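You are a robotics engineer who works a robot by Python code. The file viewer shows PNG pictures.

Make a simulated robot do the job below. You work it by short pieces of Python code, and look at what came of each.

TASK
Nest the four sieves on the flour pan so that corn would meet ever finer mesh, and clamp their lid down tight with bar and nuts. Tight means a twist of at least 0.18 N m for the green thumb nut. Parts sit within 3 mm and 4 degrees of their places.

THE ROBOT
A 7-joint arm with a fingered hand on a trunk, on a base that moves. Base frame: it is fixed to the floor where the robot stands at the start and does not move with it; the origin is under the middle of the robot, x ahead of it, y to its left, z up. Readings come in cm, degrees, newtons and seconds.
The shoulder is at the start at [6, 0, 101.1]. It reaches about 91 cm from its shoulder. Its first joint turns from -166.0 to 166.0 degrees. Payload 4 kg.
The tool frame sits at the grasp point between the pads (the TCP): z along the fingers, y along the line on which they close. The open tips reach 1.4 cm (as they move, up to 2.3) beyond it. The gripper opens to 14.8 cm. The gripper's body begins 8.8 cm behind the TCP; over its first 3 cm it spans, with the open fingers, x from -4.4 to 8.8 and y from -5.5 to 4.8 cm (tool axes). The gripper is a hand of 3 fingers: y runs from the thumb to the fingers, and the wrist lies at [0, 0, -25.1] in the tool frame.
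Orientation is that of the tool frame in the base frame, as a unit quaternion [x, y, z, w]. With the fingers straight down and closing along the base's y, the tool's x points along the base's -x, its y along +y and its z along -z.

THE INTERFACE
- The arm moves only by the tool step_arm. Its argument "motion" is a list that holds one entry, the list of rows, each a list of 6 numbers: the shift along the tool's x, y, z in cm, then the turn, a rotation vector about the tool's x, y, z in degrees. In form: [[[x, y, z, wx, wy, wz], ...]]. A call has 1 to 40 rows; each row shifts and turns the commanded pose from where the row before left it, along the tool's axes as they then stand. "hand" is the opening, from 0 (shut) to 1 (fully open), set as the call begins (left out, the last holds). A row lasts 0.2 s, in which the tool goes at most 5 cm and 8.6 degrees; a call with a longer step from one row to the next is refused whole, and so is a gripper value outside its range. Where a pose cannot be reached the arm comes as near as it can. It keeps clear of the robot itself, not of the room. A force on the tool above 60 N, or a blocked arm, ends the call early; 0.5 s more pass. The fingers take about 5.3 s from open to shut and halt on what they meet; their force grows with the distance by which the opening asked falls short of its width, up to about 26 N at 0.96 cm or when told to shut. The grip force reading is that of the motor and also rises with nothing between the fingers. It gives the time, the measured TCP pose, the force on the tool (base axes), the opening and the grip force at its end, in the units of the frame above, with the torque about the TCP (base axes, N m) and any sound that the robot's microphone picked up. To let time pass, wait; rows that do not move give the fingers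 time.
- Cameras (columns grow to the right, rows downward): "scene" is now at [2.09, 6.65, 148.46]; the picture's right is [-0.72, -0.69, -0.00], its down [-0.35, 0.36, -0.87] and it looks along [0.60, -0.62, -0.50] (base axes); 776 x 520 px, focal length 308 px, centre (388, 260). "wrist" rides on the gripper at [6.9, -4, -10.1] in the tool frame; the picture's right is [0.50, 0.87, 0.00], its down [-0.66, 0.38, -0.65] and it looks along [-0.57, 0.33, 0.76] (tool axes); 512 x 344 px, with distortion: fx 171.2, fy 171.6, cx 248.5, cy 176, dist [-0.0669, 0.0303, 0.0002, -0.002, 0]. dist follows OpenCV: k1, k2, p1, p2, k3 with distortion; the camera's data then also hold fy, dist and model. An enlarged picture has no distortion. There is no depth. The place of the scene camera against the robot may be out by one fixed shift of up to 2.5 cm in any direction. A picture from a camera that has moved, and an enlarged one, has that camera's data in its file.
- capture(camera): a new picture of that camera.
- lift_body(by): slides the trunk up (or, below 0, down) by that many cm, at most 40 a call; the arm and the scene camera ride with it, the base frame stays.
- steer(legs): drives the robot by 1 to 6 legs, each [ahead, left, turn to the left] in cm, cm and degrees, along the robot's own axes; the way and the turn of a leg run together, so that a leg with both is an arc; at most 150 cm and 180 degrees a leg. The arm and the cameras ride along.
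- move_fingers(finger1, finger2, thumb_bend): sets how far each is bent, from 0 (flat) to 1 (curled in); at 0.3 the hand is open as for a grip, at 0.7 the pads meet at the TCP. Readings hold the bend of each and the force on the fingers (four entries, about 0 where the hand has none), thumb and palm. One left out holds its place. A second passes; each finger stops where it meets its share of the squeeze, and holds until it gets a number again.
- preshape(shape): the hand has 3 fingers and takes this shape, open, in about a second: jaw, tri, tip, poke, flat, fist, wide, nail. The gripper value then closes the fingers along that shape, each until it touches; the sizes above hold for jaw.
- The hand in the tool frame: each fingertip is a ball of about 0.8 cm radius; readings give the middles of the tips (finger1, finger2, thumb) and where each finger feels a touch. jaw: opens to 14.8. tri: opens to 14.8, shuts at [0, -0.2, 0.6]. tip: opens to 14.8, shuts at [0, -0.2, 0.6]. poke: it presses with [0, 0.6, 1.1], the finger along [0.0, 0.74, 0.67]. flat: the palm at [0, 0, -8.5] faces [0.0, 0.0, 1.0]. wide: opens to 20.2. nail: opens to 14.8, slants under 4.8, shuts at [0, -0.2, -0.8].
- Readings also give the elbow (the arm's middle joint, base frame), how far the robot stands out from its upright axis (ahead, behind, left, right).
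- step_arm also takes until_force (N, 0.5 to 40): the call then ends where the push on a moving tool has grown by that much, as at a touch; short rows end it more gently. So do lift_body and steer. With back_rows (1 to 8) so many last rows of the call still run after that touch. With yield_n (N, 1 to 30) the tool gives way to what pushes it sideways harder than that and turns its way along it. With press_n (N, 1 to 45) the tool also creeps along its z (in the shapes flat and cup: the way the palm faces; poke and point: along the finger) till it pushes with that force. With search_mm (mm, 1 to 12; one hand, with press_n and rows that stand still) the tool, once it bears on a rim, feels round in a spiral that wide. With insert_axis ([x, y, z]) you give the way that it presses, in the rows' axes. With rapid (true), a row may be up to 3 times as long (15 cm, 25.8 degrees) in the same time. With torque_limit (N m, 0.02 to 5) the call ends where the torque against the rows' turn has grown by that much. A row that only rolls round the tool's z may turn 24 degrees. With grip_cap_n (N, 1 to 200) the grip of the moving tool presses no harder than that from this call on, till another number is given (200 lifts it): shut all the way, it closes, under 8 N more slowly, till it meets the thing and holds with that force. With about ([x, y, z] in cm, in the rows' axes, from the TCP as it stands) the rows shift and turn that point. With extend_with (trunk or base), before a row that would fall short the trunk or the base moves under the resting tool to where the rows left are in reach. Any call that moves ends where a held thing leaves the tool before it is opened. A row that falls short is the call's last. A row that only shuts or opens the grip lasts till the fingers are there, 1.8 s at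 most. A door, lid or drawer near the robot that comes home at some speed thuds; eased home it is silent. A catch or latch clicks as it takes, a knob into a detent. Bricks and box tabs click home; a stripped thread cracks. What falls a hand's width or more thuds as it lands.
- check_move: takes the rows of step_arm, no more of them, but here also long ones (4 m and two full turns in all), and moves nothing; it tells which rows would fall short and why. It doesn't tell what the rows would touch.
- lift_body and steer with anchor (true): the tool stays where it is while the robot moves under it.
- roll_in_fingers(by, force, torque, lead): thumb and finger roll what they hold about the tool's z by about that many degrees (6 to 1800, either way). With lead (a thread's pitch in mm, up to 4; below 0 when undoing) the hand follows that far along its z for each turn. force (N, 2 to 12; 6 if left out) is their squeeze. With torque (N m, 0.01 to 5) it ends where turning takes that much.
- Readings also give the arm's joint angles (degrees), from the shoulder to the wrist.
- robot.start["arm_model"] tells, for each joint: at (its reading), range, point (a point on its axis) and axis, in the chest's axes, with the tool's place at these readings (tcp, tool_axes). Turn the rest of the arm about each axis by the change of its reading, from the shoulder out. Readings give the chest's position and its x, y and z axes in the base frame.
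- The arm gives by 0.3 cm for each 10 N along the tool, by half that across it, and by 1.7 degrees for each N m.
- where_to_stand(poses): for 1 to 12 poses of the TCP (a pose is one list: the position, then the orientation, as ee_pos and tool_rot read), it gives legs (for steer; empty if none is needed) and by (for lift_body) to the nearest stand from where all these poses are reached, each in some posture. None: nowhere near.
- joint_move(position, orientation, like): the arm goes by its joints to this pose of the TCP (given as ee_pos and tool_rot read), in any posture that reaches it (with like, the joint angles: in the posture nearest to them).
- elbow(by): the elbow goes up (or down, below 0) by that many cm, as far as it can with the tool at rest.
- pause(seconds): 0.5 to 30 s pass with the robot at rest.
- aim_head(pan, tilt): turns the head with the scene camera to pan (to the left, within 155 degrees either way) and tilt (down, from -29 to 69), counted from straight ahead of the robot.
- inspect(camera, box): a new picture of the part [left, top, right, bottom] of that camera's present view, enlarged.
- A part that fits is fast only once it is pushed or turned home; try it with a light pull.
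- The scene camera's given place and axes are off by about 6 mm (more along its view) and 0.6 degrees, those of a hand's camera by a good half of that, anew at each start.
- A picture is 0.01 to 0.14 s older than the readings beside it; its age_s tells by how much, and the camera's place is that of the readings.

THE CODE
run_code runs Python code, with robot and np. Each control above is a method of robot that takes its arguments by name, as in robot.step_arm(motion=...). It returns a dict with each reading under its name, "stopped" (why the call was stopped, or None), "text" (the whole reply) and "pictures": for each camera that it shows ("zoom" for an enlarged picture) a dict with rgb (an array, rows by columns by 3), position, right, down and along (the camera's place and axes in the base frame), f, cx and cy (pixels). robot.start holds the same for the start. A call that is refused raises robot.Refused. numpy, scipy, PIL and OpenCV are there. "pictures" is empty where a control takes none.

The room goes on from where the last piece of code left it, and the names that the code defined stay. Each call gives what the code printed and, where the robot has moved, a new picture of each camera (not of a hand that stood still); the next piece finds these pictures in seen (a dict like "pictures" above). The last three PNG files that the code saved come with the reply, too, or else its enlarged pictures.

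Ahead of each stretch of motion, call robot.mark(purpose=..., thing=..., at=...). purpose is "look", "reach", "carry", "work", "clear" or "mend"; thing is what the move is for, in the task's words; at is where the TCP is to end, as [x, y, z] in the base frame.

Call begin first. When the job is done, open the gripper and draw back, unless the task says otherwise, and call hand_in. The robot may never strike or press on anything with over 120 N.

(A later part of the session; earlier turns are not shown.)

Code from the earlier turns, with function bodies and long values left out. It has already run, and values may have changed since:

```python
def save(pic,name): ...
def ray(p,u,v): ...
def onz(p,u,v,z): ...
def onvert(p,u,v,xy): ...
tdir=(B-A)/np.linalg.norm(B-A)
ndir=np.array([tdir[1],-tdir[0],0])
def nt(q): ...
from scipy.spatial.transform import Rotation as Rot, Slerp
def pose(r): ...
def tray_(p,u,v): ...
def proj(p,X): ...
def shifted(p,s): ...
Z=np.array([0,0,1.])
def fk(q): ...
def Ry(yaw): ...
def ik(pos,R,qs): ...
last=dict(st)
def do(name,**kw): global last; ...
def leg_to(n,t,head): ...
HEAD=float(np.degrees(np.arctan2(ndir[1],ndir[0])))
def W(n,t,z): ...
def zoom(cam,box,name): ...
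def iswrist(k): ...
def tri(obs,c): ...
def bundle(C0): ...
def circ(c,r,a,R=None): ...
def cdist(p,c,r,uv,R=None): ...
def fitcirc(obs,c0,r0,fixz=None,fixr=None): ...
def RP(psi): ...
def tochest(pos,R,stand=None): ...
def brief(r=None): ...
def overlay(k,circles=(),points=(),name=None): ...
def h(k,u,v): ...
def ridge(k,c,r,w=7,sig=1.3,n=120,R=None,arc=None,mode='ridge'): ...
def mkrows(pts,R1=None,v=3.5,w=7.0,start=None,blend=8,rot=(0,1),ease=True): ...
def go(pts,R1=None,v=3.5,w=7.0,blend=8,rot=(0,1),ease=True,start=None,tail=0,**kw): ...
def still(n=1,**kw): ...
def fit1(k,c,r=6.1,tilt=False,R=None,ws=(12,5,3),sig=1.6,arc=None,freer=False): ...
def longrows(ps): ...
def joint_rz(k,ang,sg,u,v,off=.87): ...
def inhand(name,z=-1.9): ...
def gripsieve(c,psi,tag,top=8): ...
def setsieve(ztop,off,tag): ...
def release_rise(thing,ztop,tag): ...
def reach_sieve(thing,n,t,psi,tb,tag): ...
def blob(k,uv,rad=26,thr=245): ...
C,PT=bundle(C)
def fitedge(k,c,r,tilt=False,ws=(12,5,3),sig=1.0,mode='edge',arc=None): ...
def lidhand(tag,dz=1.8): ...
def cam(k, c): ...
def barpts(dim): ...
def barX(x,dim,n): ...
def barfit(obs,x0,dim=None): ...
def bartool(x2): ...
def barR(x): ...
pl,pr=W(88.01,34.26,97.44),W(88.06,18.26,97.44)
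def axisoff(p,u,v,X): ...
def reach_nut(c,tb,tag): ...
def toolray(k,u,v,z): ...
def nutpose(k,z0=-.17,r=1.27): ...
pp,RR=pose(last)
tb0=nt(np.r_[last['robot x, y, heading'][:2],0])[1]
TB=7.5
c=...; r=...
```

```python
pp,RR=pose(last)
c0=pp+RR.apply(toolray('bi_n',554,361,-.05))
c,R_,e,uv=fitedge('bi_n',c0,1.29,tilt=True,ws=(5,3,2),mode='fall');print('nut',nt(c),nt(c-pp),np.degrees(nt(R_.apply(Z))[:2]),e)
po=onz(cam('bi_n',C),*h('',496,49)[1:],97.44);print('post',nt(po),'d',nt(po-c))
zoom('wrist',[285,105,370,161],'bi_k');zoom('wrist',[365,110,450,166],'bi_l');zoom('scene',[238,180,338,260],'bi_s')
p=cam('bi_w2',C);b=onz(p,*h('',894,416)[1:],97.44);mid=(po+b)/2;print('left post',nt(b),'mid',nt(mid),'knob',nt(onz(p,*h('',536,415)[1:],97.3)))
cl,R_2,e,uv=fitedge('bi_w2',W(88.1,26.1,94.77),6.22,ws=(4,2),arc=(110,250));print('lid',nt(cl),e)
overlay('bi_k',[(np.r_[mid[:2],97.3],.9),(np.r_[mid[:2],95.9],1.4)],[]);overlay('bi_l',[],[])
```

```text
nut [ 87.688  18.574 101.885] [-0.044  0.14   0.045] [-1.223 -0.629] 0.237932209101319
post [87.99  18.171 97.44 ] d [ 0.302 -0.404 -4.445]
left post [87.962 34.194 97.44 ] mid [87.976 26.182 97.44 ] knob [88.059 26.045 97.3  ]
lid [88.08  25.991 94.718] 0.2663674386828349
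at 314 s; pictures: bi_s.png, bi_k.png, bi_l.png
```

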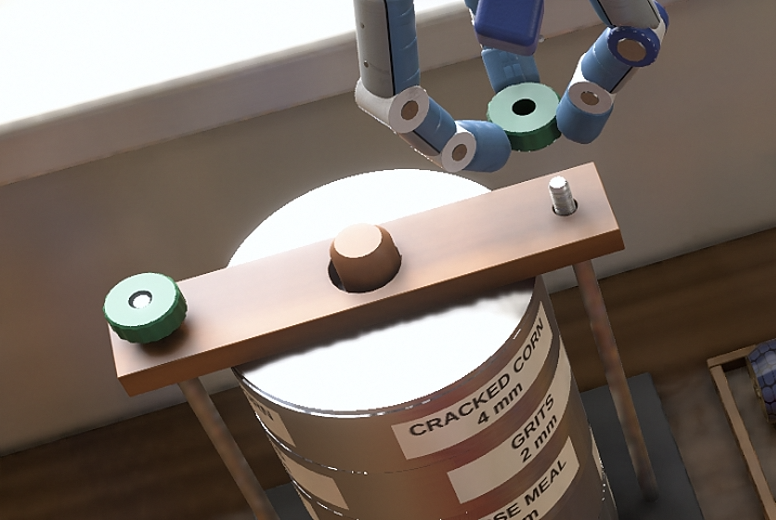

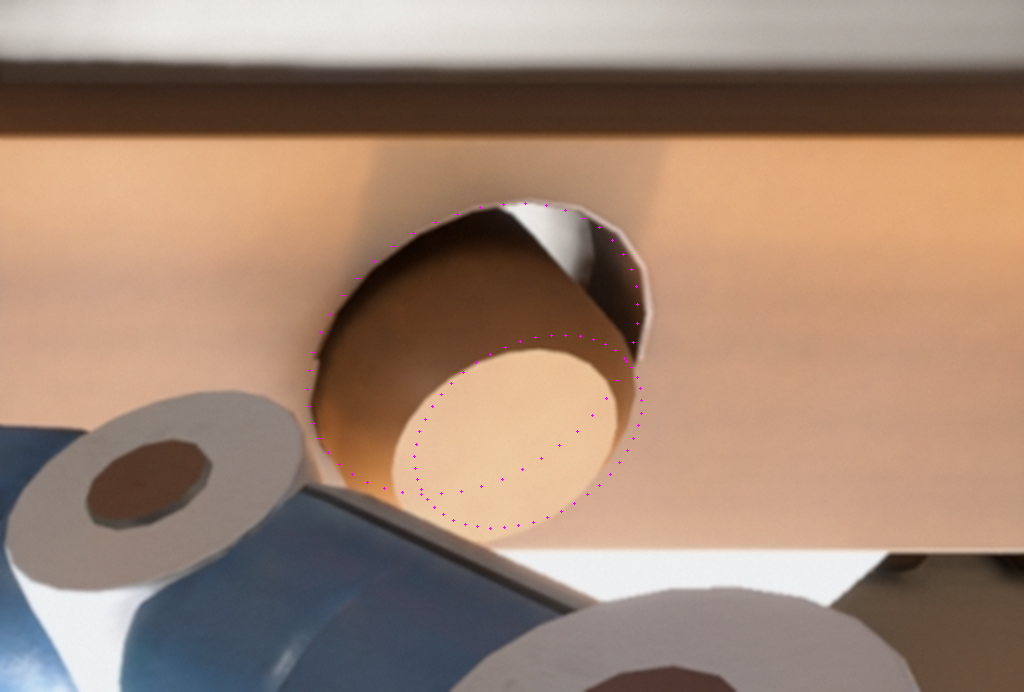

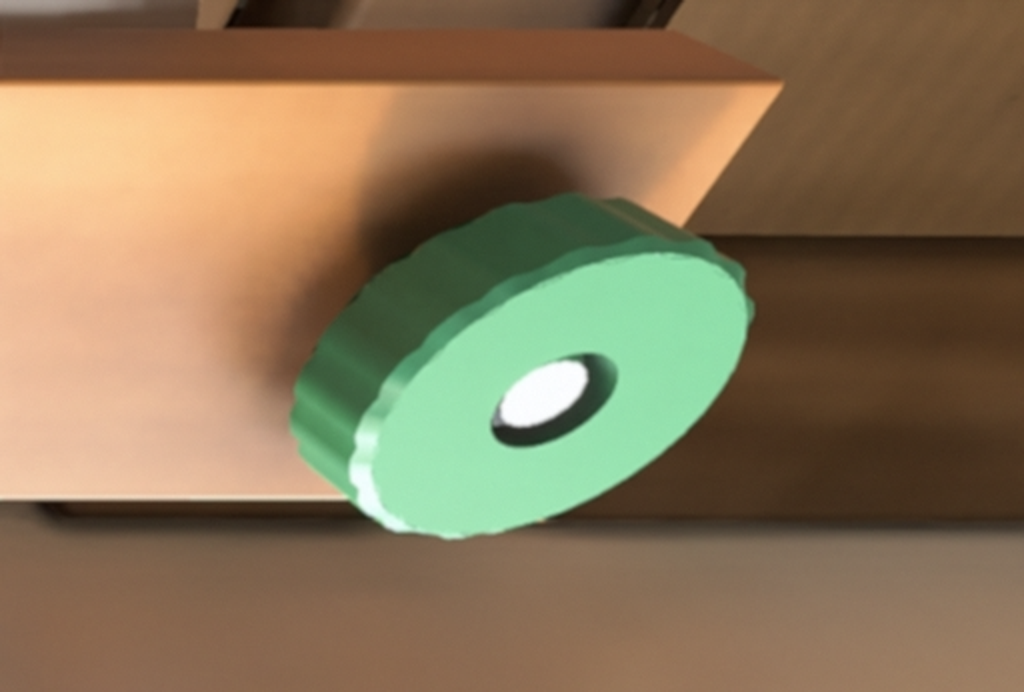

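```python
p1=pp+W(.29,-.40,0)
R1=Rot.from_rotvec(np.radians(.5)*tdir+np.radians(-.1)*ndir)*RR
r=go([np.r_[p1[:2],100.6],np.r_[p1[:2],99.6]],R1,v=.8,blend=.6)
pp,RR=pose(last)
r=go([pp-Z*2.1],None,v=.1,ease=False,until_force=3.5)
zoom('wrist',[195,110,305,190],'bj_w');overlay('bj_w',[],[pr]);zoom('scene',[290,185,340,225],'bj_s')
```

```text
t 314.7 stop None 
 ntz [88.08 17.91 99.54] psi 0.2 lean n,t [-0.47 -0.19] F [ 0.8 -0.5 -0.7] T [0.   0.02 0.01] 
 gap 2.36 grip 8.2 ff [8.9, 7.6, 0.1, 0.1, 6.7, 0.0] tips [[1.78, 1.12, 0.52], [-1.72, 1.0, 0.57], [0.01, -1.79, 0.53]] 
 q [-0.9, 42.5, 16.9, 73.0, -12.3, 66.8, -41.4] base [27.38  7.15] -20.6 chest z 112.0
  {'touch': [[1.22, 0.91, 0.49], [-1.14, 0.78, 0.61], [0.11, -1.29, 0.54]], "joints allow a turn about the tool's z of": [250.0, -150.0]}
t 319.1 stop stopped in row 19: the force on the tool changed by as much as was asked; the commanded pose now lies on the row's line, as far along as the tool got 
 ntz [88.01 18.07 97.97] psi 0.1 lean n,t [-0.35 -0.09] F [-0.6  0.6  1. ] T [-0.   -0.02  0.02] 
 gap 2.53 grip 8.8 ff [9.8, 9.0, 0.0, 0.0, 7.1, 0.1] tips [[1.86, 1.08, 0.56], [-1.55, 0.96, 0.59], [0.01, -1.75, 0.6]] 
 q [-1.0, 43.5, 16.6, 74.2, -12.6, 64.5, -41.1] base [27.38  7.15] -20.6 chest z 112.0
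  {'touch': [[1.32, 0.85, 0.54], [-1.09, 0.82, 0.63], [0.11, -1.25, 0.52]], "joints allow a turn about the tool's z of": [250.0, -150.0], 'stopped in row 19': "the force on the tool changed by as much as was asked; the commanded pose now lies on the row's line, as far along as the tool got"}
at 319 s; pictures: scene, wrist, bj_w.png, bj_s.png
```

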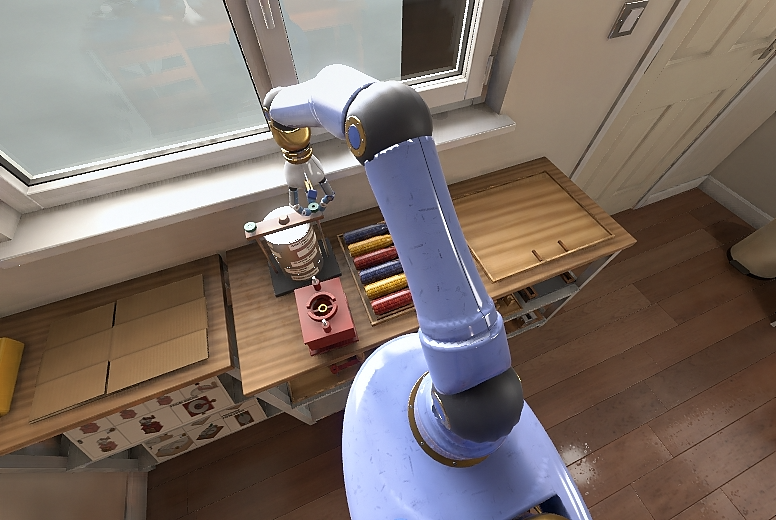

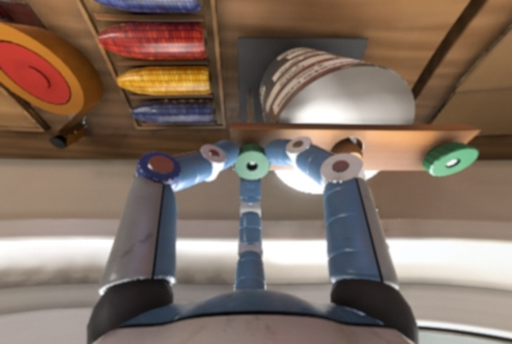

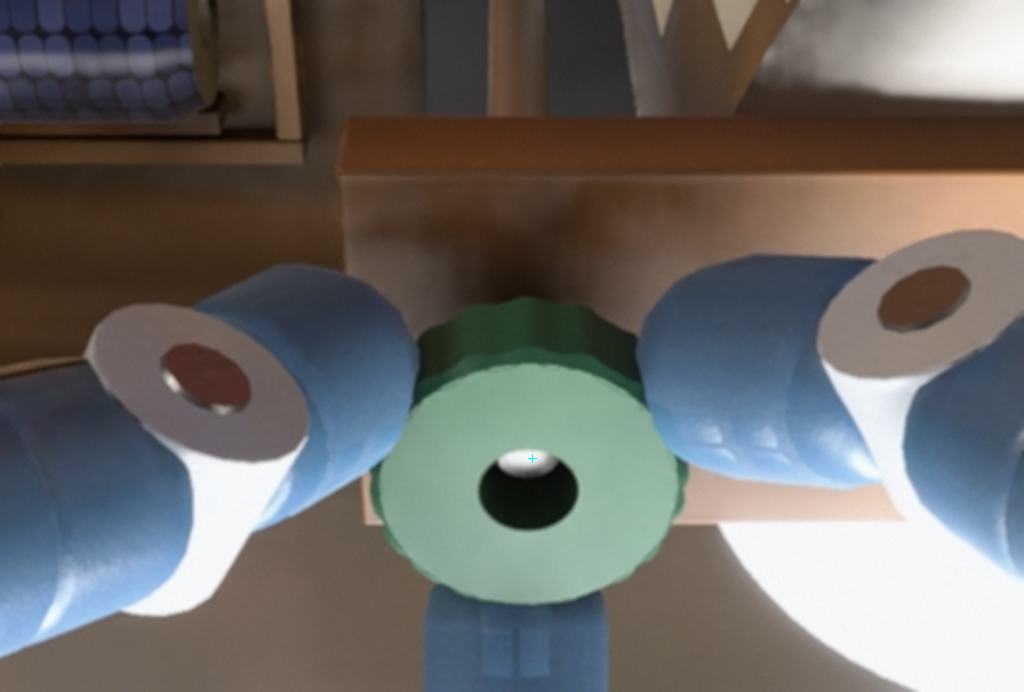

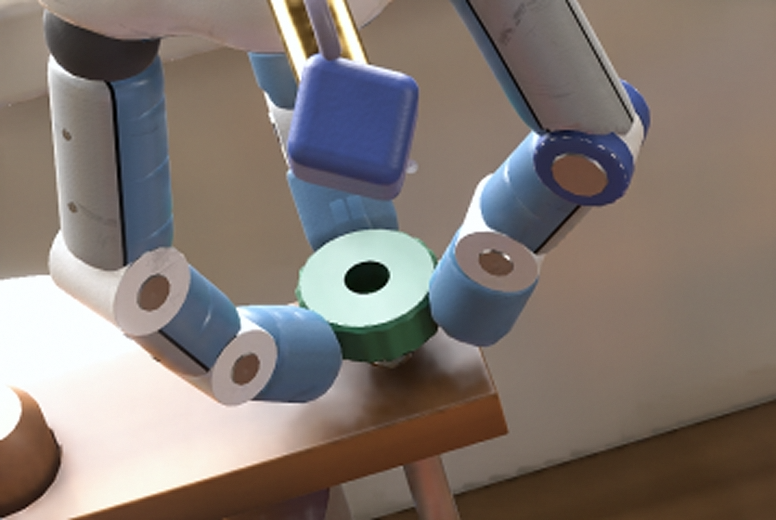

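```python
robot.mark(purpose='work',thing='green thumb nut (right post)',at=(pr+Z*.1).tolist())
pp,RR=pose(last)
r=go([pp+W(-.02,.11,.04)],None,v=.2,ease=False)
r=do('roll_in_fingers',by=1440,force=6,torque=.08,lead=1.25);brief()
zoom('wrist',[195,110,305,190],'bk_w');overlay('bk_w',[],[pr])
```

```text
t 319.5 stop None 
 ntz [88.03 18.1  97.98] psi 0.2 lean n,t [-0.46  0.04] F [-1.1 -1.2  0.4] T [-0.   -0.02  0.03] 
 gap 2.53 grip 9.0 ff [8.9, 7.9, 0.0, 0.0, 7.4, 0.1] tips [[1.86, 1.08, 0.56], [-1.55, 0.96, 0.59], [0.02, -1.98, 0.43]] 
 q [-1.1, 43.6, 16.6, 74.0, -12.6, 64.6, -41.1] base [27.38  7.15] -20.6 chest z 112.0
  {'touch': [[1.22, 0.93, 0.5], [-1.02, 0.73, 0.6], [0.13, -1.35, 0.52]], "joints allow a turn about the tool's z of": [250.0, -150.0]}
t 380.0 stop None 
 ntz [88.13 18.36 97.51] psi 128.7 lean n,t [-0.06 -0.1 ] F [ 0.7  0.2 -0.3] T [0.03 0.04 0.01] 
 gap 3.05 grip 0.0 ff [0.1, 0.0, 0.0, 0.0, 0.0, 0.0] tips [[2.08, 1.28, 0.59], [-2.03, 1.27, 0.63], [0.0, -2.37, 0.67]] 
 q [-31.3, 47.1, -34.6, 75.1, 27.1, 66.1, 165.8] base [27.38  7.15] -20.6 chest z 112.0
  {'mean force': [-0.33, -0.22, -0.37], 'fingers rolled': 1130.0, 'strokes': 9}
at 380 s; pictures: scene, wrist, bk_w.png
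```

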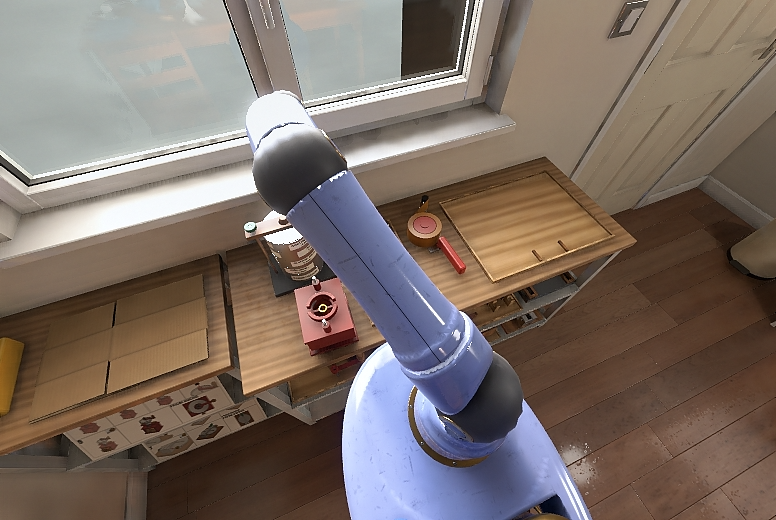

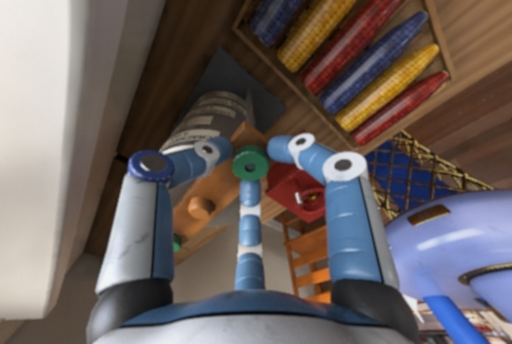

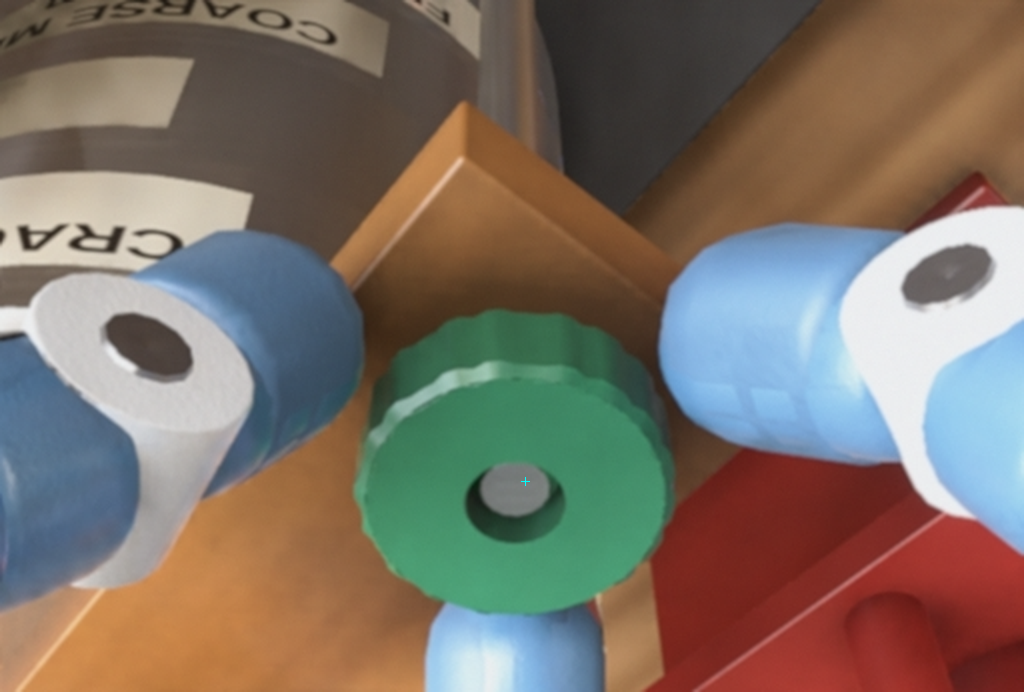

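```python
print(r['text'][-200:])
r=do('step_arm',motion=[[[0,0,-.2,0,0,0]]])
r=do('roll_in_fingers',by=900,force=7,torque=.1,lead=1.25);brief();print(r['text'][-300:])
zoom('wrist',[195,110,305,190],'bl_w');overlay('bl_w',[],[pr]);zoom('scene',[238,195,328,265],'bl_s')
```

```text
4, 31.3]
chest position: [28.22, -2.9, 112.0]
chest axes: [[0.9354, -0.3537, -0.0001], [0.3537, 0.9354, -0.0001], [0.0001, 0.0001, 1.0]]
head pan, tilt: [-22.0, 56.0]
fingers rolled: 1130.0
strokes: 9
t 417.2 stop the twist at the wrist rose to the torque asked for 
 ntz [88.19 18.17 97.37] psi -33.0 lean n,t [-0.57 -0.52] F [ 0.2 -0.  -0.3] T [ 0.03  0.01 -0.01] 
 gap 3.24 grip 0.0 ff [0.2, 0.2, 0.0, 0.1, 0.0, 0.0] tips [[2.08, 1.28, 0.59], [-2.09, 1.27, 0.56], [0.05, -2.54, 0.58]] 
 q [-6.5, 43.4, 7.9, 74.1, -6.5, 63.6, -11.5] base [27.38  7.15] -20.6 chest z 112.0
  {'mean force': [0.05, 0.16, 0.7], 'fingers rolled': 394.0, 'strokes': 5}
-3.08, -20.6]
stands out: [66.8, 32.2, 31.4, 31.3]
chest position: [28.21, -2.91, 112.0]
chest axes: [[0.9354, -0.3537, -0.0001], [0.3537, 0.9354, -0.0001], [0.0001, 0.0, 1.0]]
head pan, tilt: [-22.0, 56.0]
fingers rolled: 394.0
strokes: 5
stopped: the twist at the wrist rose to the torque asked for
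at 417 s; pictures: scene, wrist, bl_w.png, bl_s.png
```

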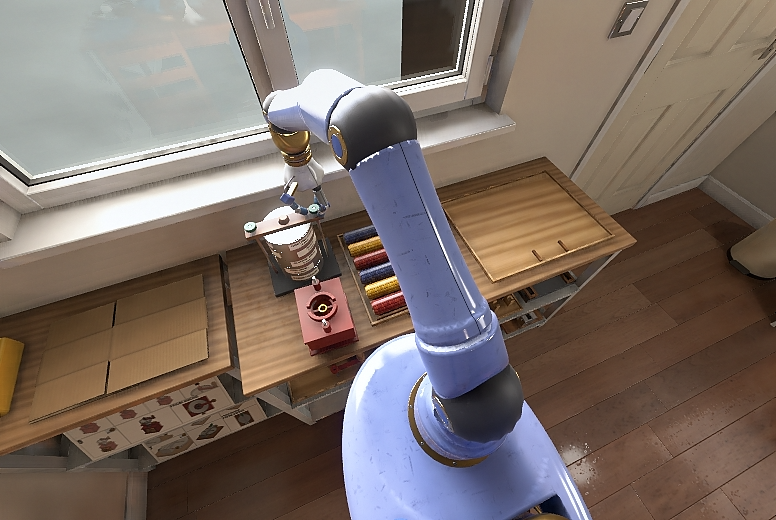

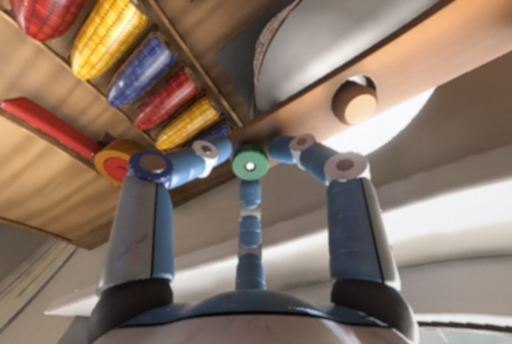

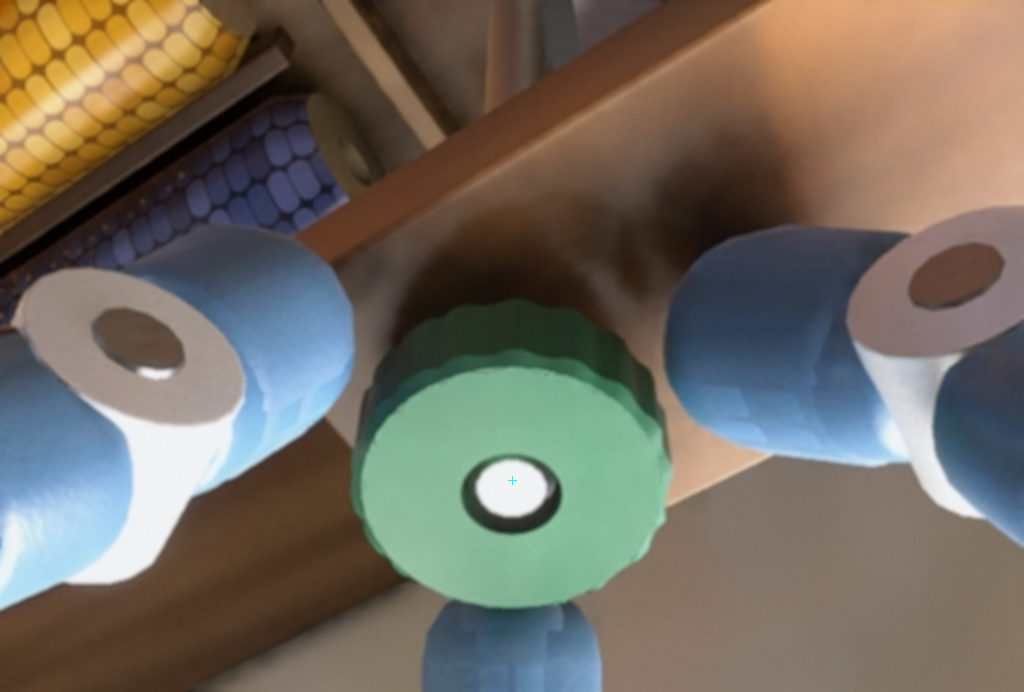

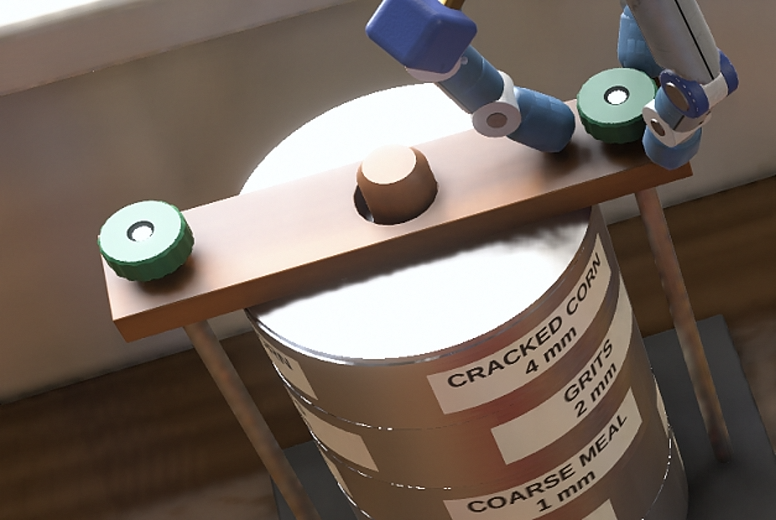

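```python
print(toolray('bl_w',512,494,-.08))
r=do('step_arm',motion=[[[0,0,-.17,0,0,0]]]);brief()
def tighten(lim=.26,deg=2.5,n=40):
    r=still(9,hand=.1,grip_cap_n=20)
    r=do('step_arm',motion=[[[0,0,.125*deg/360,0,0,deg]]*n],torque_limit=lim);brief()
    return r
r=tighten()
zoom('wrist',[195,110,305,190],'bm_w');overlay('bm_w',[],[])
```

```text
[ 0.013 -0.002 -0.08 ]
t 417.8 stop None 
 ntz [88.11 18.27 97.58] psi -33.0 lean n,t [-0.57 -0.52] F [-0.6 -0.3 -0.1] T [-0.01 -0.    0.  ] 
 gap 3.21 grip 0.0 ff [0.0, 0.0, 0.1, 0.0, 0.1, 0.0] tips [[2.08, 1.28, 0.59], [-2.09, 1.27, 0.56], [0.05, -2.54, 0.58]] 
 q [-6.5, 43.3, 7.9, 74.0, -6.5, 63.8, -11.5] base [27.38  7.15] -20.6 chest z 112.0
  {"joints allow a turn about the tool's z of": [210.0, -180.0]}
t 420.4 stop None 
 ntz [88.15 18.2  97.51] psi -33.0 lean n,t [-0.72 -0.58] F [-1.3 -1.1  0.5] T [-0.05  0.05  0.09] 
 gap 2.37 grip 20.0 ff [17.5, 16.9, 0.0, 0.0, 19.7, 0.0] tips [[1.73, 0.87, 0.55], [-1.48, 0.85, 0.5], [0.02, -1.9, 0.65]] 
 q [-6.5, 43.4, 7.9, 74.0, -6.5, 63.8, -11.7] base [27.38  7.15] -20.6 chest z 112.0
  {'mean force': [-1.19, -0.72, 0.0], 'touch': [[1.29, 0.81, 0.47], [-1.23, 0.54, 0.54], [0.11, -1.38, 0.58]], "joints allow a turn about the tool's z of": [210.0, -180.0]}
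t 429.4 stop stopped in row 29: the torque grew by the amount asked; the commanded pose is now the measured one 
 ntz [87.96 18.3  97.47] psi -102.8 lean n,t [-0.88 -0.74] F [-1.2 -0.9 -0.9] T [0.03 0.   0.39] 
 gap 2.3 grip 19.8 ff [18.7, 20.1, 0.1, 0.1, 18.8, 0.0] tips [[1.61, 0.97, 0.48], [-1.57, 0.85, 0.53], [-0.04, -1.83, 0.6]] 
 q [-15.9, 43.4, -7.5, 74.0, 5.1, 64.0, 51.0] base [27.39  7.15] -20.6 chest z 112.0
  {'touch': [[1.2, 0.76, 0.51], [-1.15, 0.57, 0.51], [0.15, -1.33, 0.58]], "joints allow a turn about the tool's z of": [140.0, -250.0], 'stopped in row 29': 'the torque grew by the amount asked; the commanded pose is now the measured one'}
at 429 s; pictures: scene, wrist, bm_w.png
```

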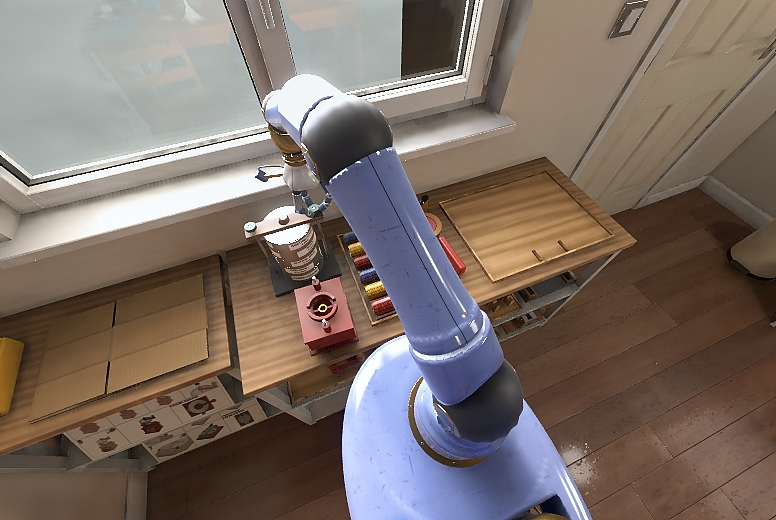

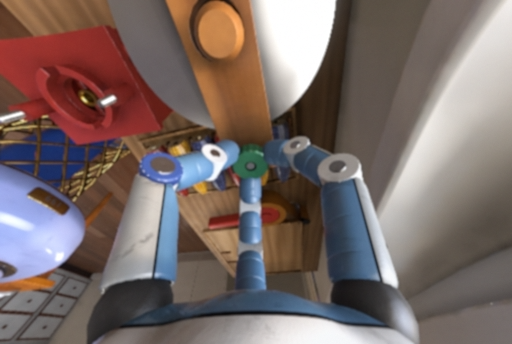

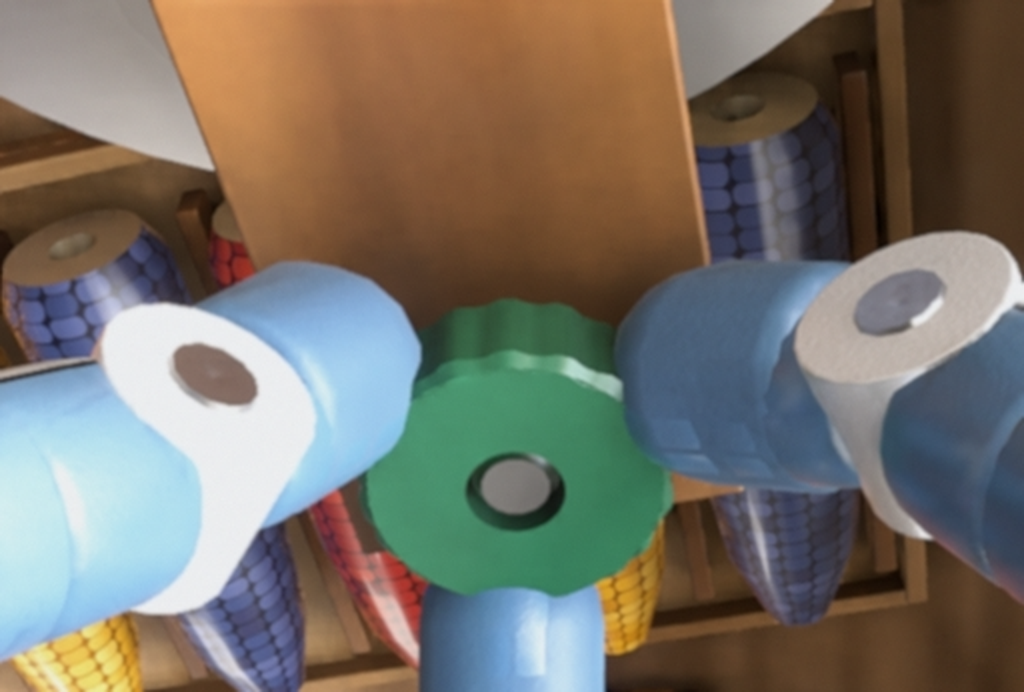

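```python
robot.mark(purpose='reach',thing='green thumb nut (left post)',at=(pl+Z*.15).tolist())
r=still(1,hand=.3)
pp,RR=pose(last)
r=go([pp+Z*4,W(88,34.26,101.5),W(88,34.26,100)],RP(-10),v=2.2,w=8,blend=2,rot=(.15,.95))
zoom('wrist',[195,100,305,180],'bn_w');overlay('bn_w',[],[pl]);zoom('wrist',[20,100,200,190],'bn_r');overlay('bn_r',[],[pr])
```

```text
t 430.8 stop None 
 ntz [87.97 18.3  97.49] psi -103.5 lean n,t [-0.89 -0.73] F [-0.5 -0.5  0.2] T [-0.01  0.02  0.01] 
 gap 4.55 grip 0.1 ff [0.0, 0.0, 0.1, 0.0, 0.0, 0.1] tips [[2.59, 1.45, 0.62], [-2.63, 1.53, 0.58], [0.0, -2.93, 0.74]] 
 q [-15.9, 43.4, -7.6, 73.9, 5.2, 64.0, 51.5] base [27.38  7.15] -20.6 chest z 112.0
  {'mean force': [-0.35, -0.2, 0.4], "joints allow a turn about the tool's z of": [140.0, -250.0]}
t 434.4 stop None 
 ntz [87.93 34.25 99.94] psi -9.8 lean n,t [-0.04 -0.23] F [-0.5 -0.1 -1. ] T [-0.    0.01  0.04] 
 gap 4.53 grip 0.1 ff [0.0, 0.0, 0.1, 0.0, 0.0, 0.0] tips [[2.59, 1.45, 0.62], [-2.63, 1.53, 0.58], [0.0, -2.93, 0.74]] 
 q [-20.8, 52.1, 12.0, 53.5, -9.9, 75.3, -19.2] base [27.38  7.15] -20.6 chest z 112.0
  {"joints allow a turn about the tool's z of": [210.0, -170.0]}
at 434 s; pictures: scene, wrist, bn_w.png, bn_r.png
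```

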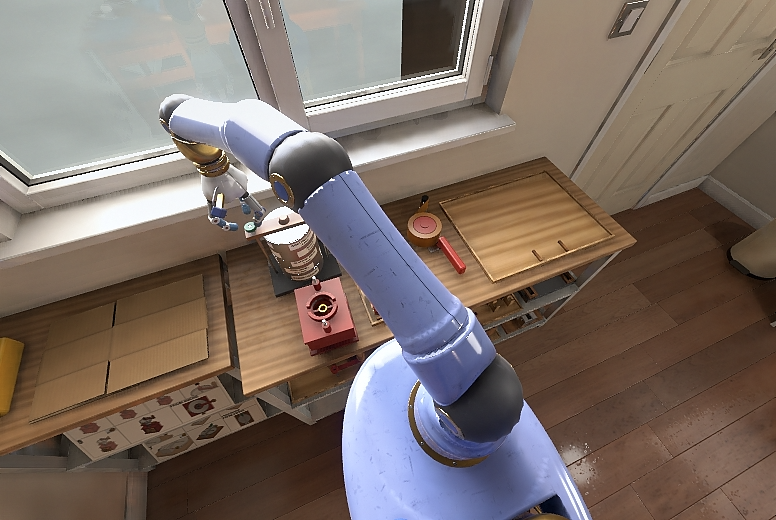

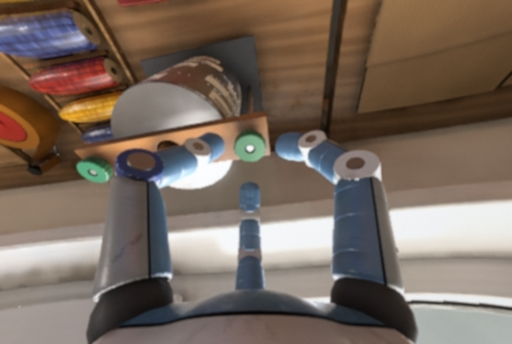

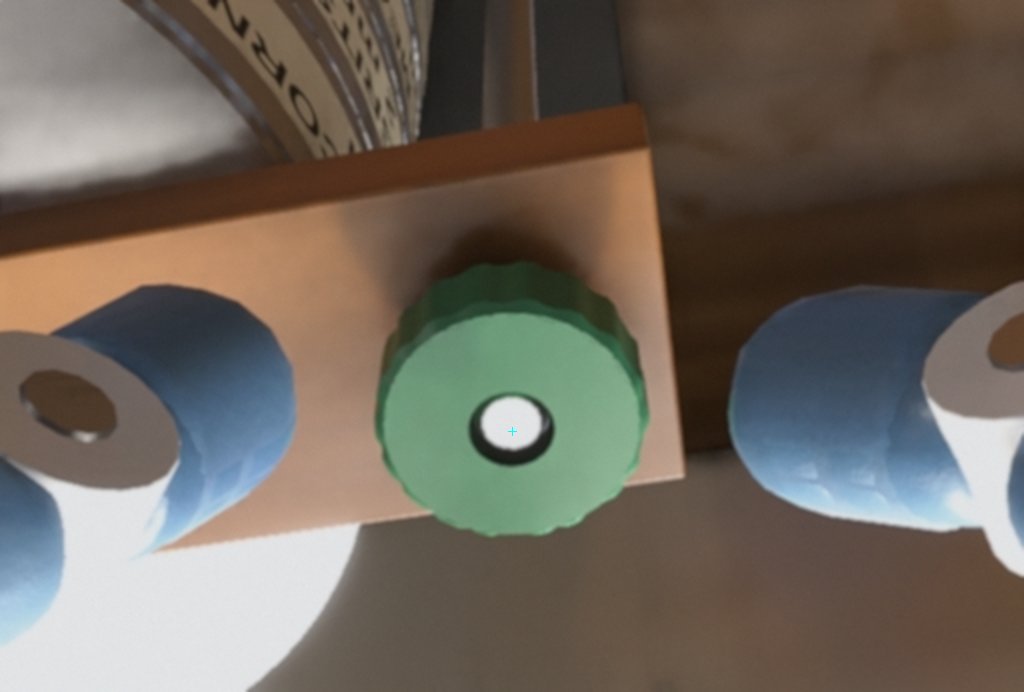

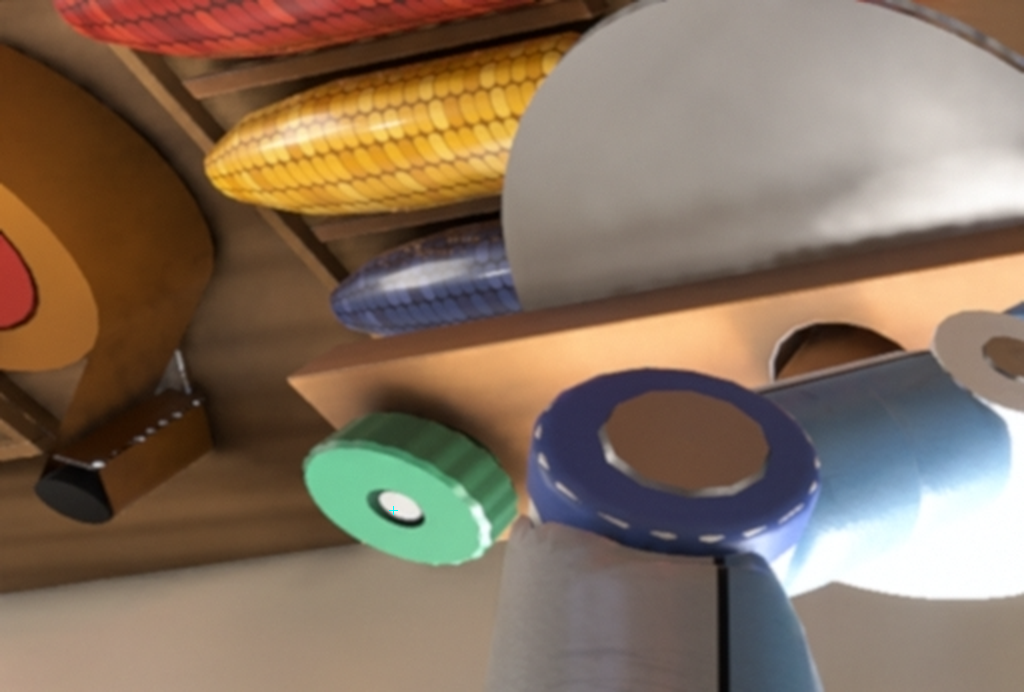

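```python
c=onz(cam('bn_w',C),*h('',512,423)[1:],97.44);print(nt(c));c=(c*2+pl)/3
robot.mark(purpose='work',thing='green thumb nut (left post)',at=(pl+Z*.15).tolist())
r=go([np.r_[c[:2],97.62]],RP(-10),v=.8)
r=still(9,hand=.1,grip_cap_n=20)
T0=r['torque'][2];lim=float(np.clip(.29-T0,.18,.32));print('limit',lim)
r=do('step_arm',motion=[[[0,0,.125*4/360,0,0,4]]*40],torque_limit=lim);brief()
zoom('wrist',[195,110,305,190],'bo_w');overlay('bo_w',[],[])
```

```text
[87.916 34.269 97.44 ]
t 435.8 stop None 
 ntz [88.08 34.16 97.77] psi -10.0 lean n,t [0.15 0.21] F [0.7 0.6 0.2] T [0.   0.   0.01] 
 gap 4.53 grip 0.0 ff [0.0, 0.1, 0.0, 0.1, 0.0, 0.1] tips [[2.59, 1.45, 0.62], [-2.63, 1.53, 0.58], [0.0, -2.93, 0.74]] 
 q [-20.4, 53.0, 12.0, 55.9, -9.9, 71.6, -19.1] base [27.38  7.15] -20.6 chest z 112.0
  {"joints allow a turn about the tool's z of": [210.0, -170.0]}
t 438.8 stop None 
 ntz [88.04 34.22 97.63] psi -10.0 lean n,t [0.15 0.21] F [ 1.1 -1.9  0.3] T [-0.01 -0.   -0.08] 
 gap 2.82 grip 20.0 ff [15.2, 15.7, 0.0, 0.1, 16.3, 0.1] tips [[1.71, 0.92, 0.36], [-1.58, 0.93, 0.4], [0.0, -1.84, 0.5]] 
 q [-20.4, 53.0, 11.9, 56.0, -9.9, 71.6, -19.0] base [27.38  7.15] -20.6 chest z 112.0
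  {'mean force': [-0.25, -0.73, 0.09], 'touch': [[1.27, 0.56, 0.34], [-1.13, 0.74, 0.36], [0.04, -1.42, 0.5]], "joints allow a turn about the tool's z of": [210.0, -170.0]}
limit 0.32
t 445.9 stop stopped in row 28: the torque grew by the amount asked; the commanded pose is now the measured one 
 ntz [88.   34.2  97.65] psi -115.6 lean n,t [-0.21  0.15] F [-1.2 -0.8 -0.2] T [-0.05  0.02  0.31] 
 gap 2.74 grip 20.1 ff [15.5, 17.4, 0.0, 0.1, 16.9, 0.1] tips [[1.54, 0.93, 0.37], [-1.63, 1.0, 0.54], [0.0, -1.84, 0.5]] 
 q [-29.9, 53.1, -8.6, 55.4, 7.5, 72.1, 78.0] base [27.38  7.15] -20.6 chest z 112.0
  {'touch': [[1.19, 0.6, 0.43], [-1.16, 0.61, 0.49], [-0.05, -1.46, 0.46]], "joints allow a turn about the tool's z of": [100.0, -270.0], 'stopped in row 28': 'the torque grew by the amount asked; the commanded pose is now the measured one'}
at 446 s; pictures: scene, wrist, bo_w.png
```

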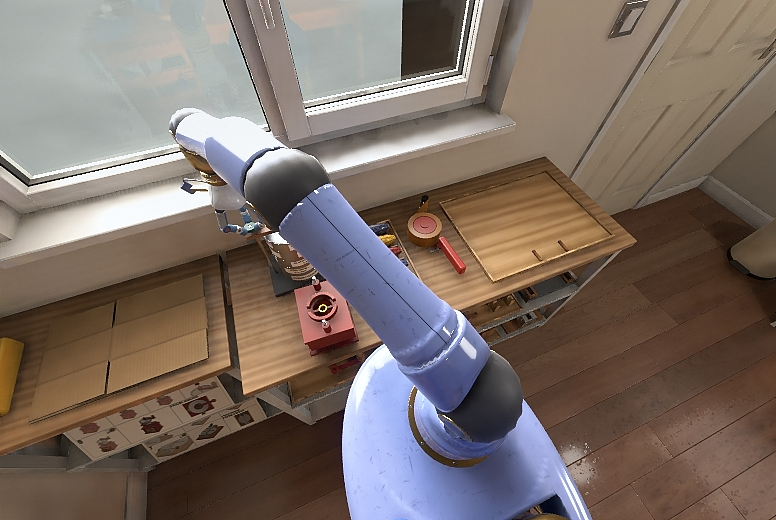

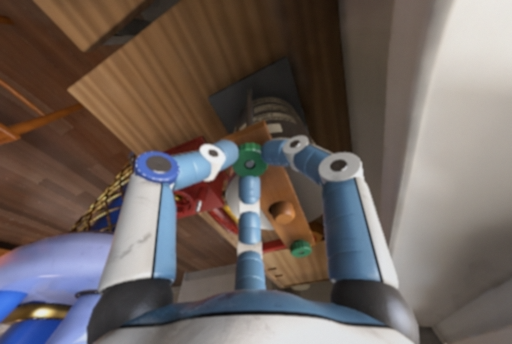

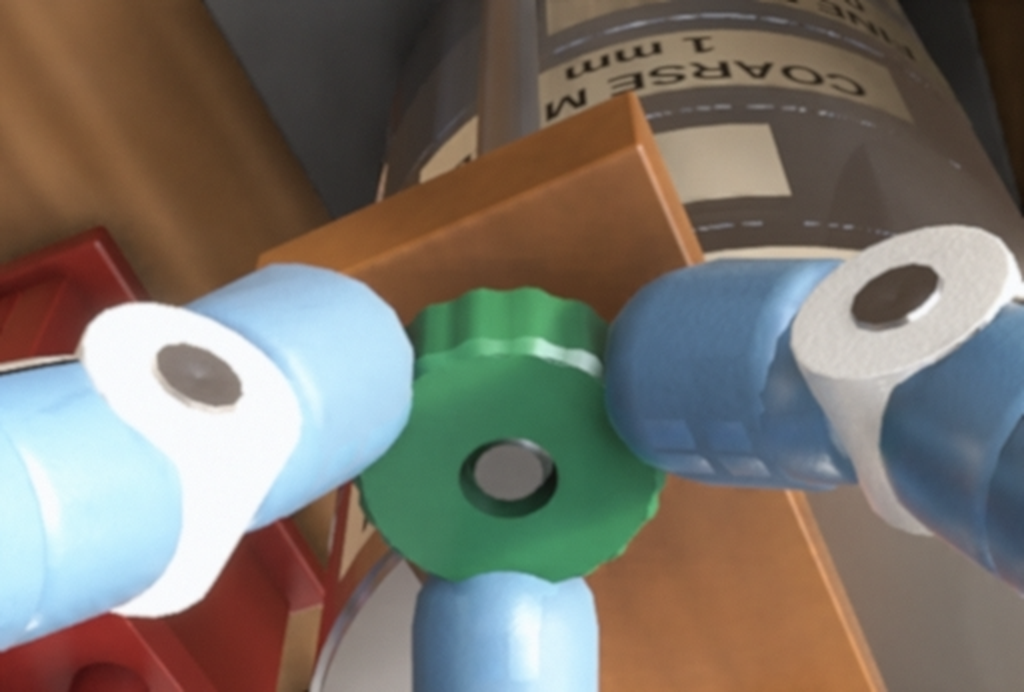

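```python
r=do('step_arm',motion=[[[0,0,0,0,0,1.5]]*7+[[0]*6]*2],torque_limit=.06);brief()
zoom('wrist',[206,137,291,193],'bp_n');overlay('bp_n',[],[])
if r['torque'][2]>.26:
    robot.mark(purpose='clear',thing='green thumb nut (left post)',at=W(88,34.2,102).tolist())
    r=still(1,hand=.3)
    zoom('wrist',[206,137,291,193],'bq_n');overlay('bq_n',[],[])
    zoom('wrist',[258,220,343,276],'bq_r');overlay('bq_r',[],[])
```

```text
t 447.4 stop stopped in row 4: the torque grew by the amount asked; the commanded pose is now the measured one 
 ntz [88.   34.2  97.61] psi -119.7 lean n,t [-0.46  0.16] F [-0.4 -1.1  0.5] T [-0.04  0.02  0.31] 
 gap 2.73 grip 19.5 ff [16.5, 18.1, 0.1, 0.0, 16.9, 0.1] tips [[1.54, 0.93, 0.37], [-1.63, 1.0, 0.54], [0.05, -1.87, 0.42]] 
 q [-30.2, 53.4, -9.3, 54.9, 8.2, 72.5, 82.0] base [27.38  7.15] -20.6 chest z 112.0
  {'touch': [[1.22, 0.69, 0.48], [-1.22, 0.64, 0.51], [-0.04, -1.38, 0.34]], "joints allow a turn about the tool's z of": [100.0, -280.0], 'stopped in row 4': 'the torque grew by the amount asked; the commanded pose is now the measured one'}
t 449.2 stop None 
 ntz [87.99 34.22 97.59] psi -120.4 lean n,t [-0.46  0.16] F [-0.3 -0.6  0.4] T [-0.02 -0.02 -0.01] 
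 gap 4.41 grip 0.0 ff [0.0, 0.1, 0.0, 0.0, 0.0, 0.0] tips [[2.49, 1.59, 0.51], [-2.55, 1.54, 0.57], [0.0, -3.01, 0.58]] 
 q [-30.3, 53.4, -9.4, 55.0, 8.3, 72.5, 82.5] base [27.38  7.15] -20.6 chest z 112.0
  {'mean force': [-0.3, -0.13, 0.34], "joints allow a turn about the tool's z of": [100.0, -280.0]}
at 449 s; pictures: scene, wrist, bp_n.png, bq_n.png, bq_r.png
```

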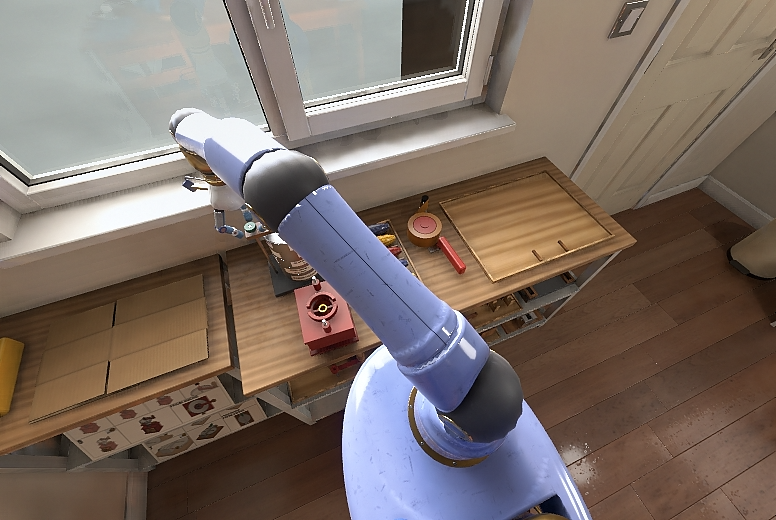

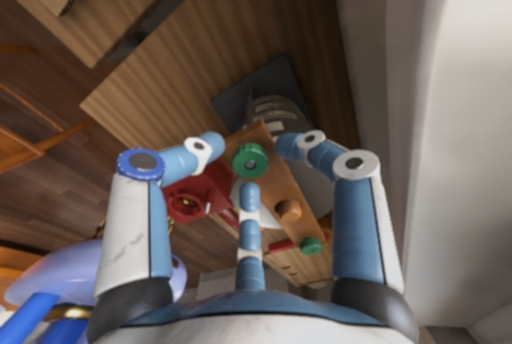

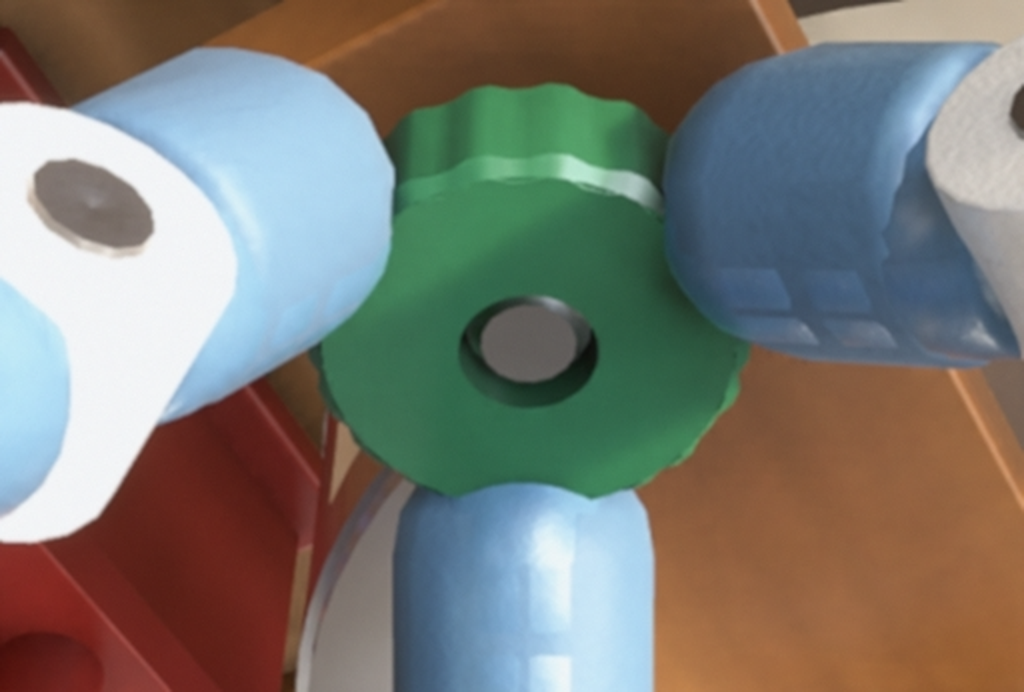

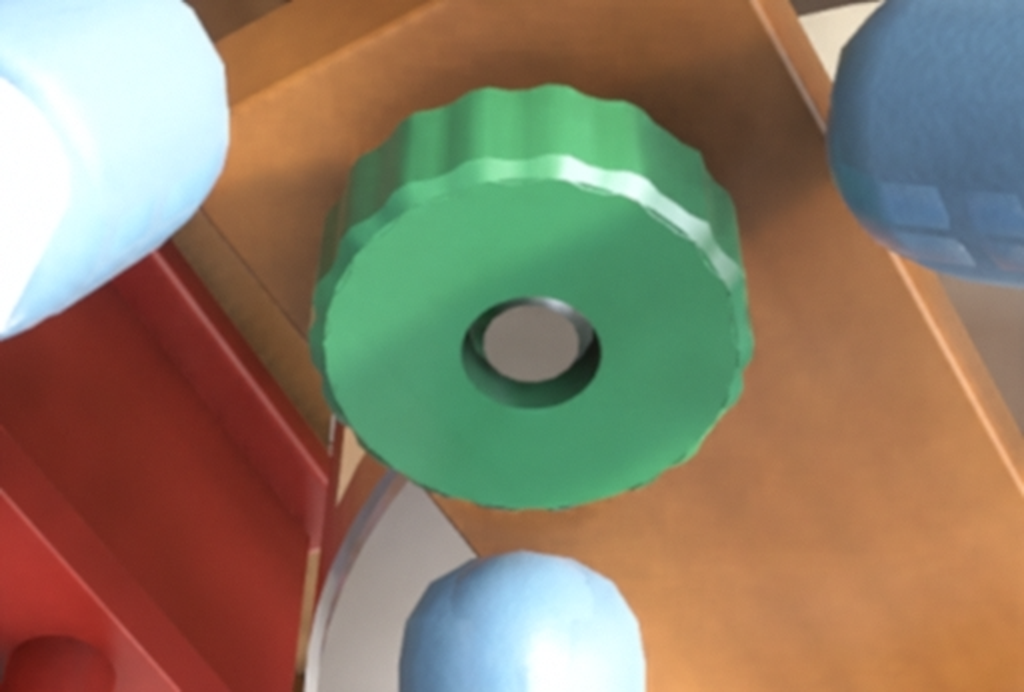

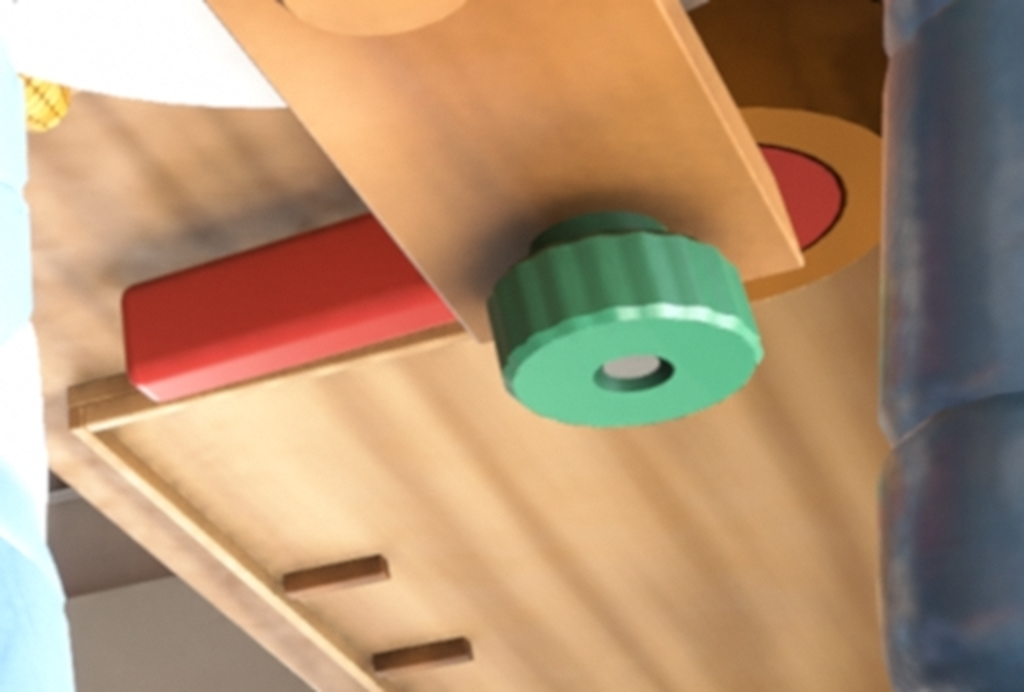

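```python
robot.mark(purpose='clear',thing='clamped sieve stack',at=W(74,8,110).tolist())
pp,RR=pose(last)
r=go([pp+Z*9,W(74,8,110)],RP(-30),v=3.5,w=8,blend=4,rot=(.2,1),hand=1)
zoom('scene',[230,195,360,300],'end_s');zoom('scene',[220,150,650,380],'end_all');zoom('wrist',[330,60,512,230],'end_w')
```

```text
t 453.0 stop None 
 ntz [ 74.16   7.94 109.95] psi -29.9 lean n,t [0.18 0.18] F [ 0.1 -0.6 -0.6] T [-0.04 -0.03 -0.03] 
 gap 14.7 grip 0.0 ff [0.0, 0.1, 0.0, 0.0, 0.1, 0.1] tips [[7.26, 4.14, 0.55], [-7.17, 4.12, 0.66], [-0.01, -8.21, 0.43]] 
 q [-1.3, 10.1, -0.8, 103.3, 0.4, 66.4, -29.6] base [27.38  7.15] -20.6 chest z 112.0
  {"joints allow a turn about the tool's z of": [210.0, -140.0]}
at 453 s; pictures: scene, wrist, end_s.png, end_all.png, end_w.png
```

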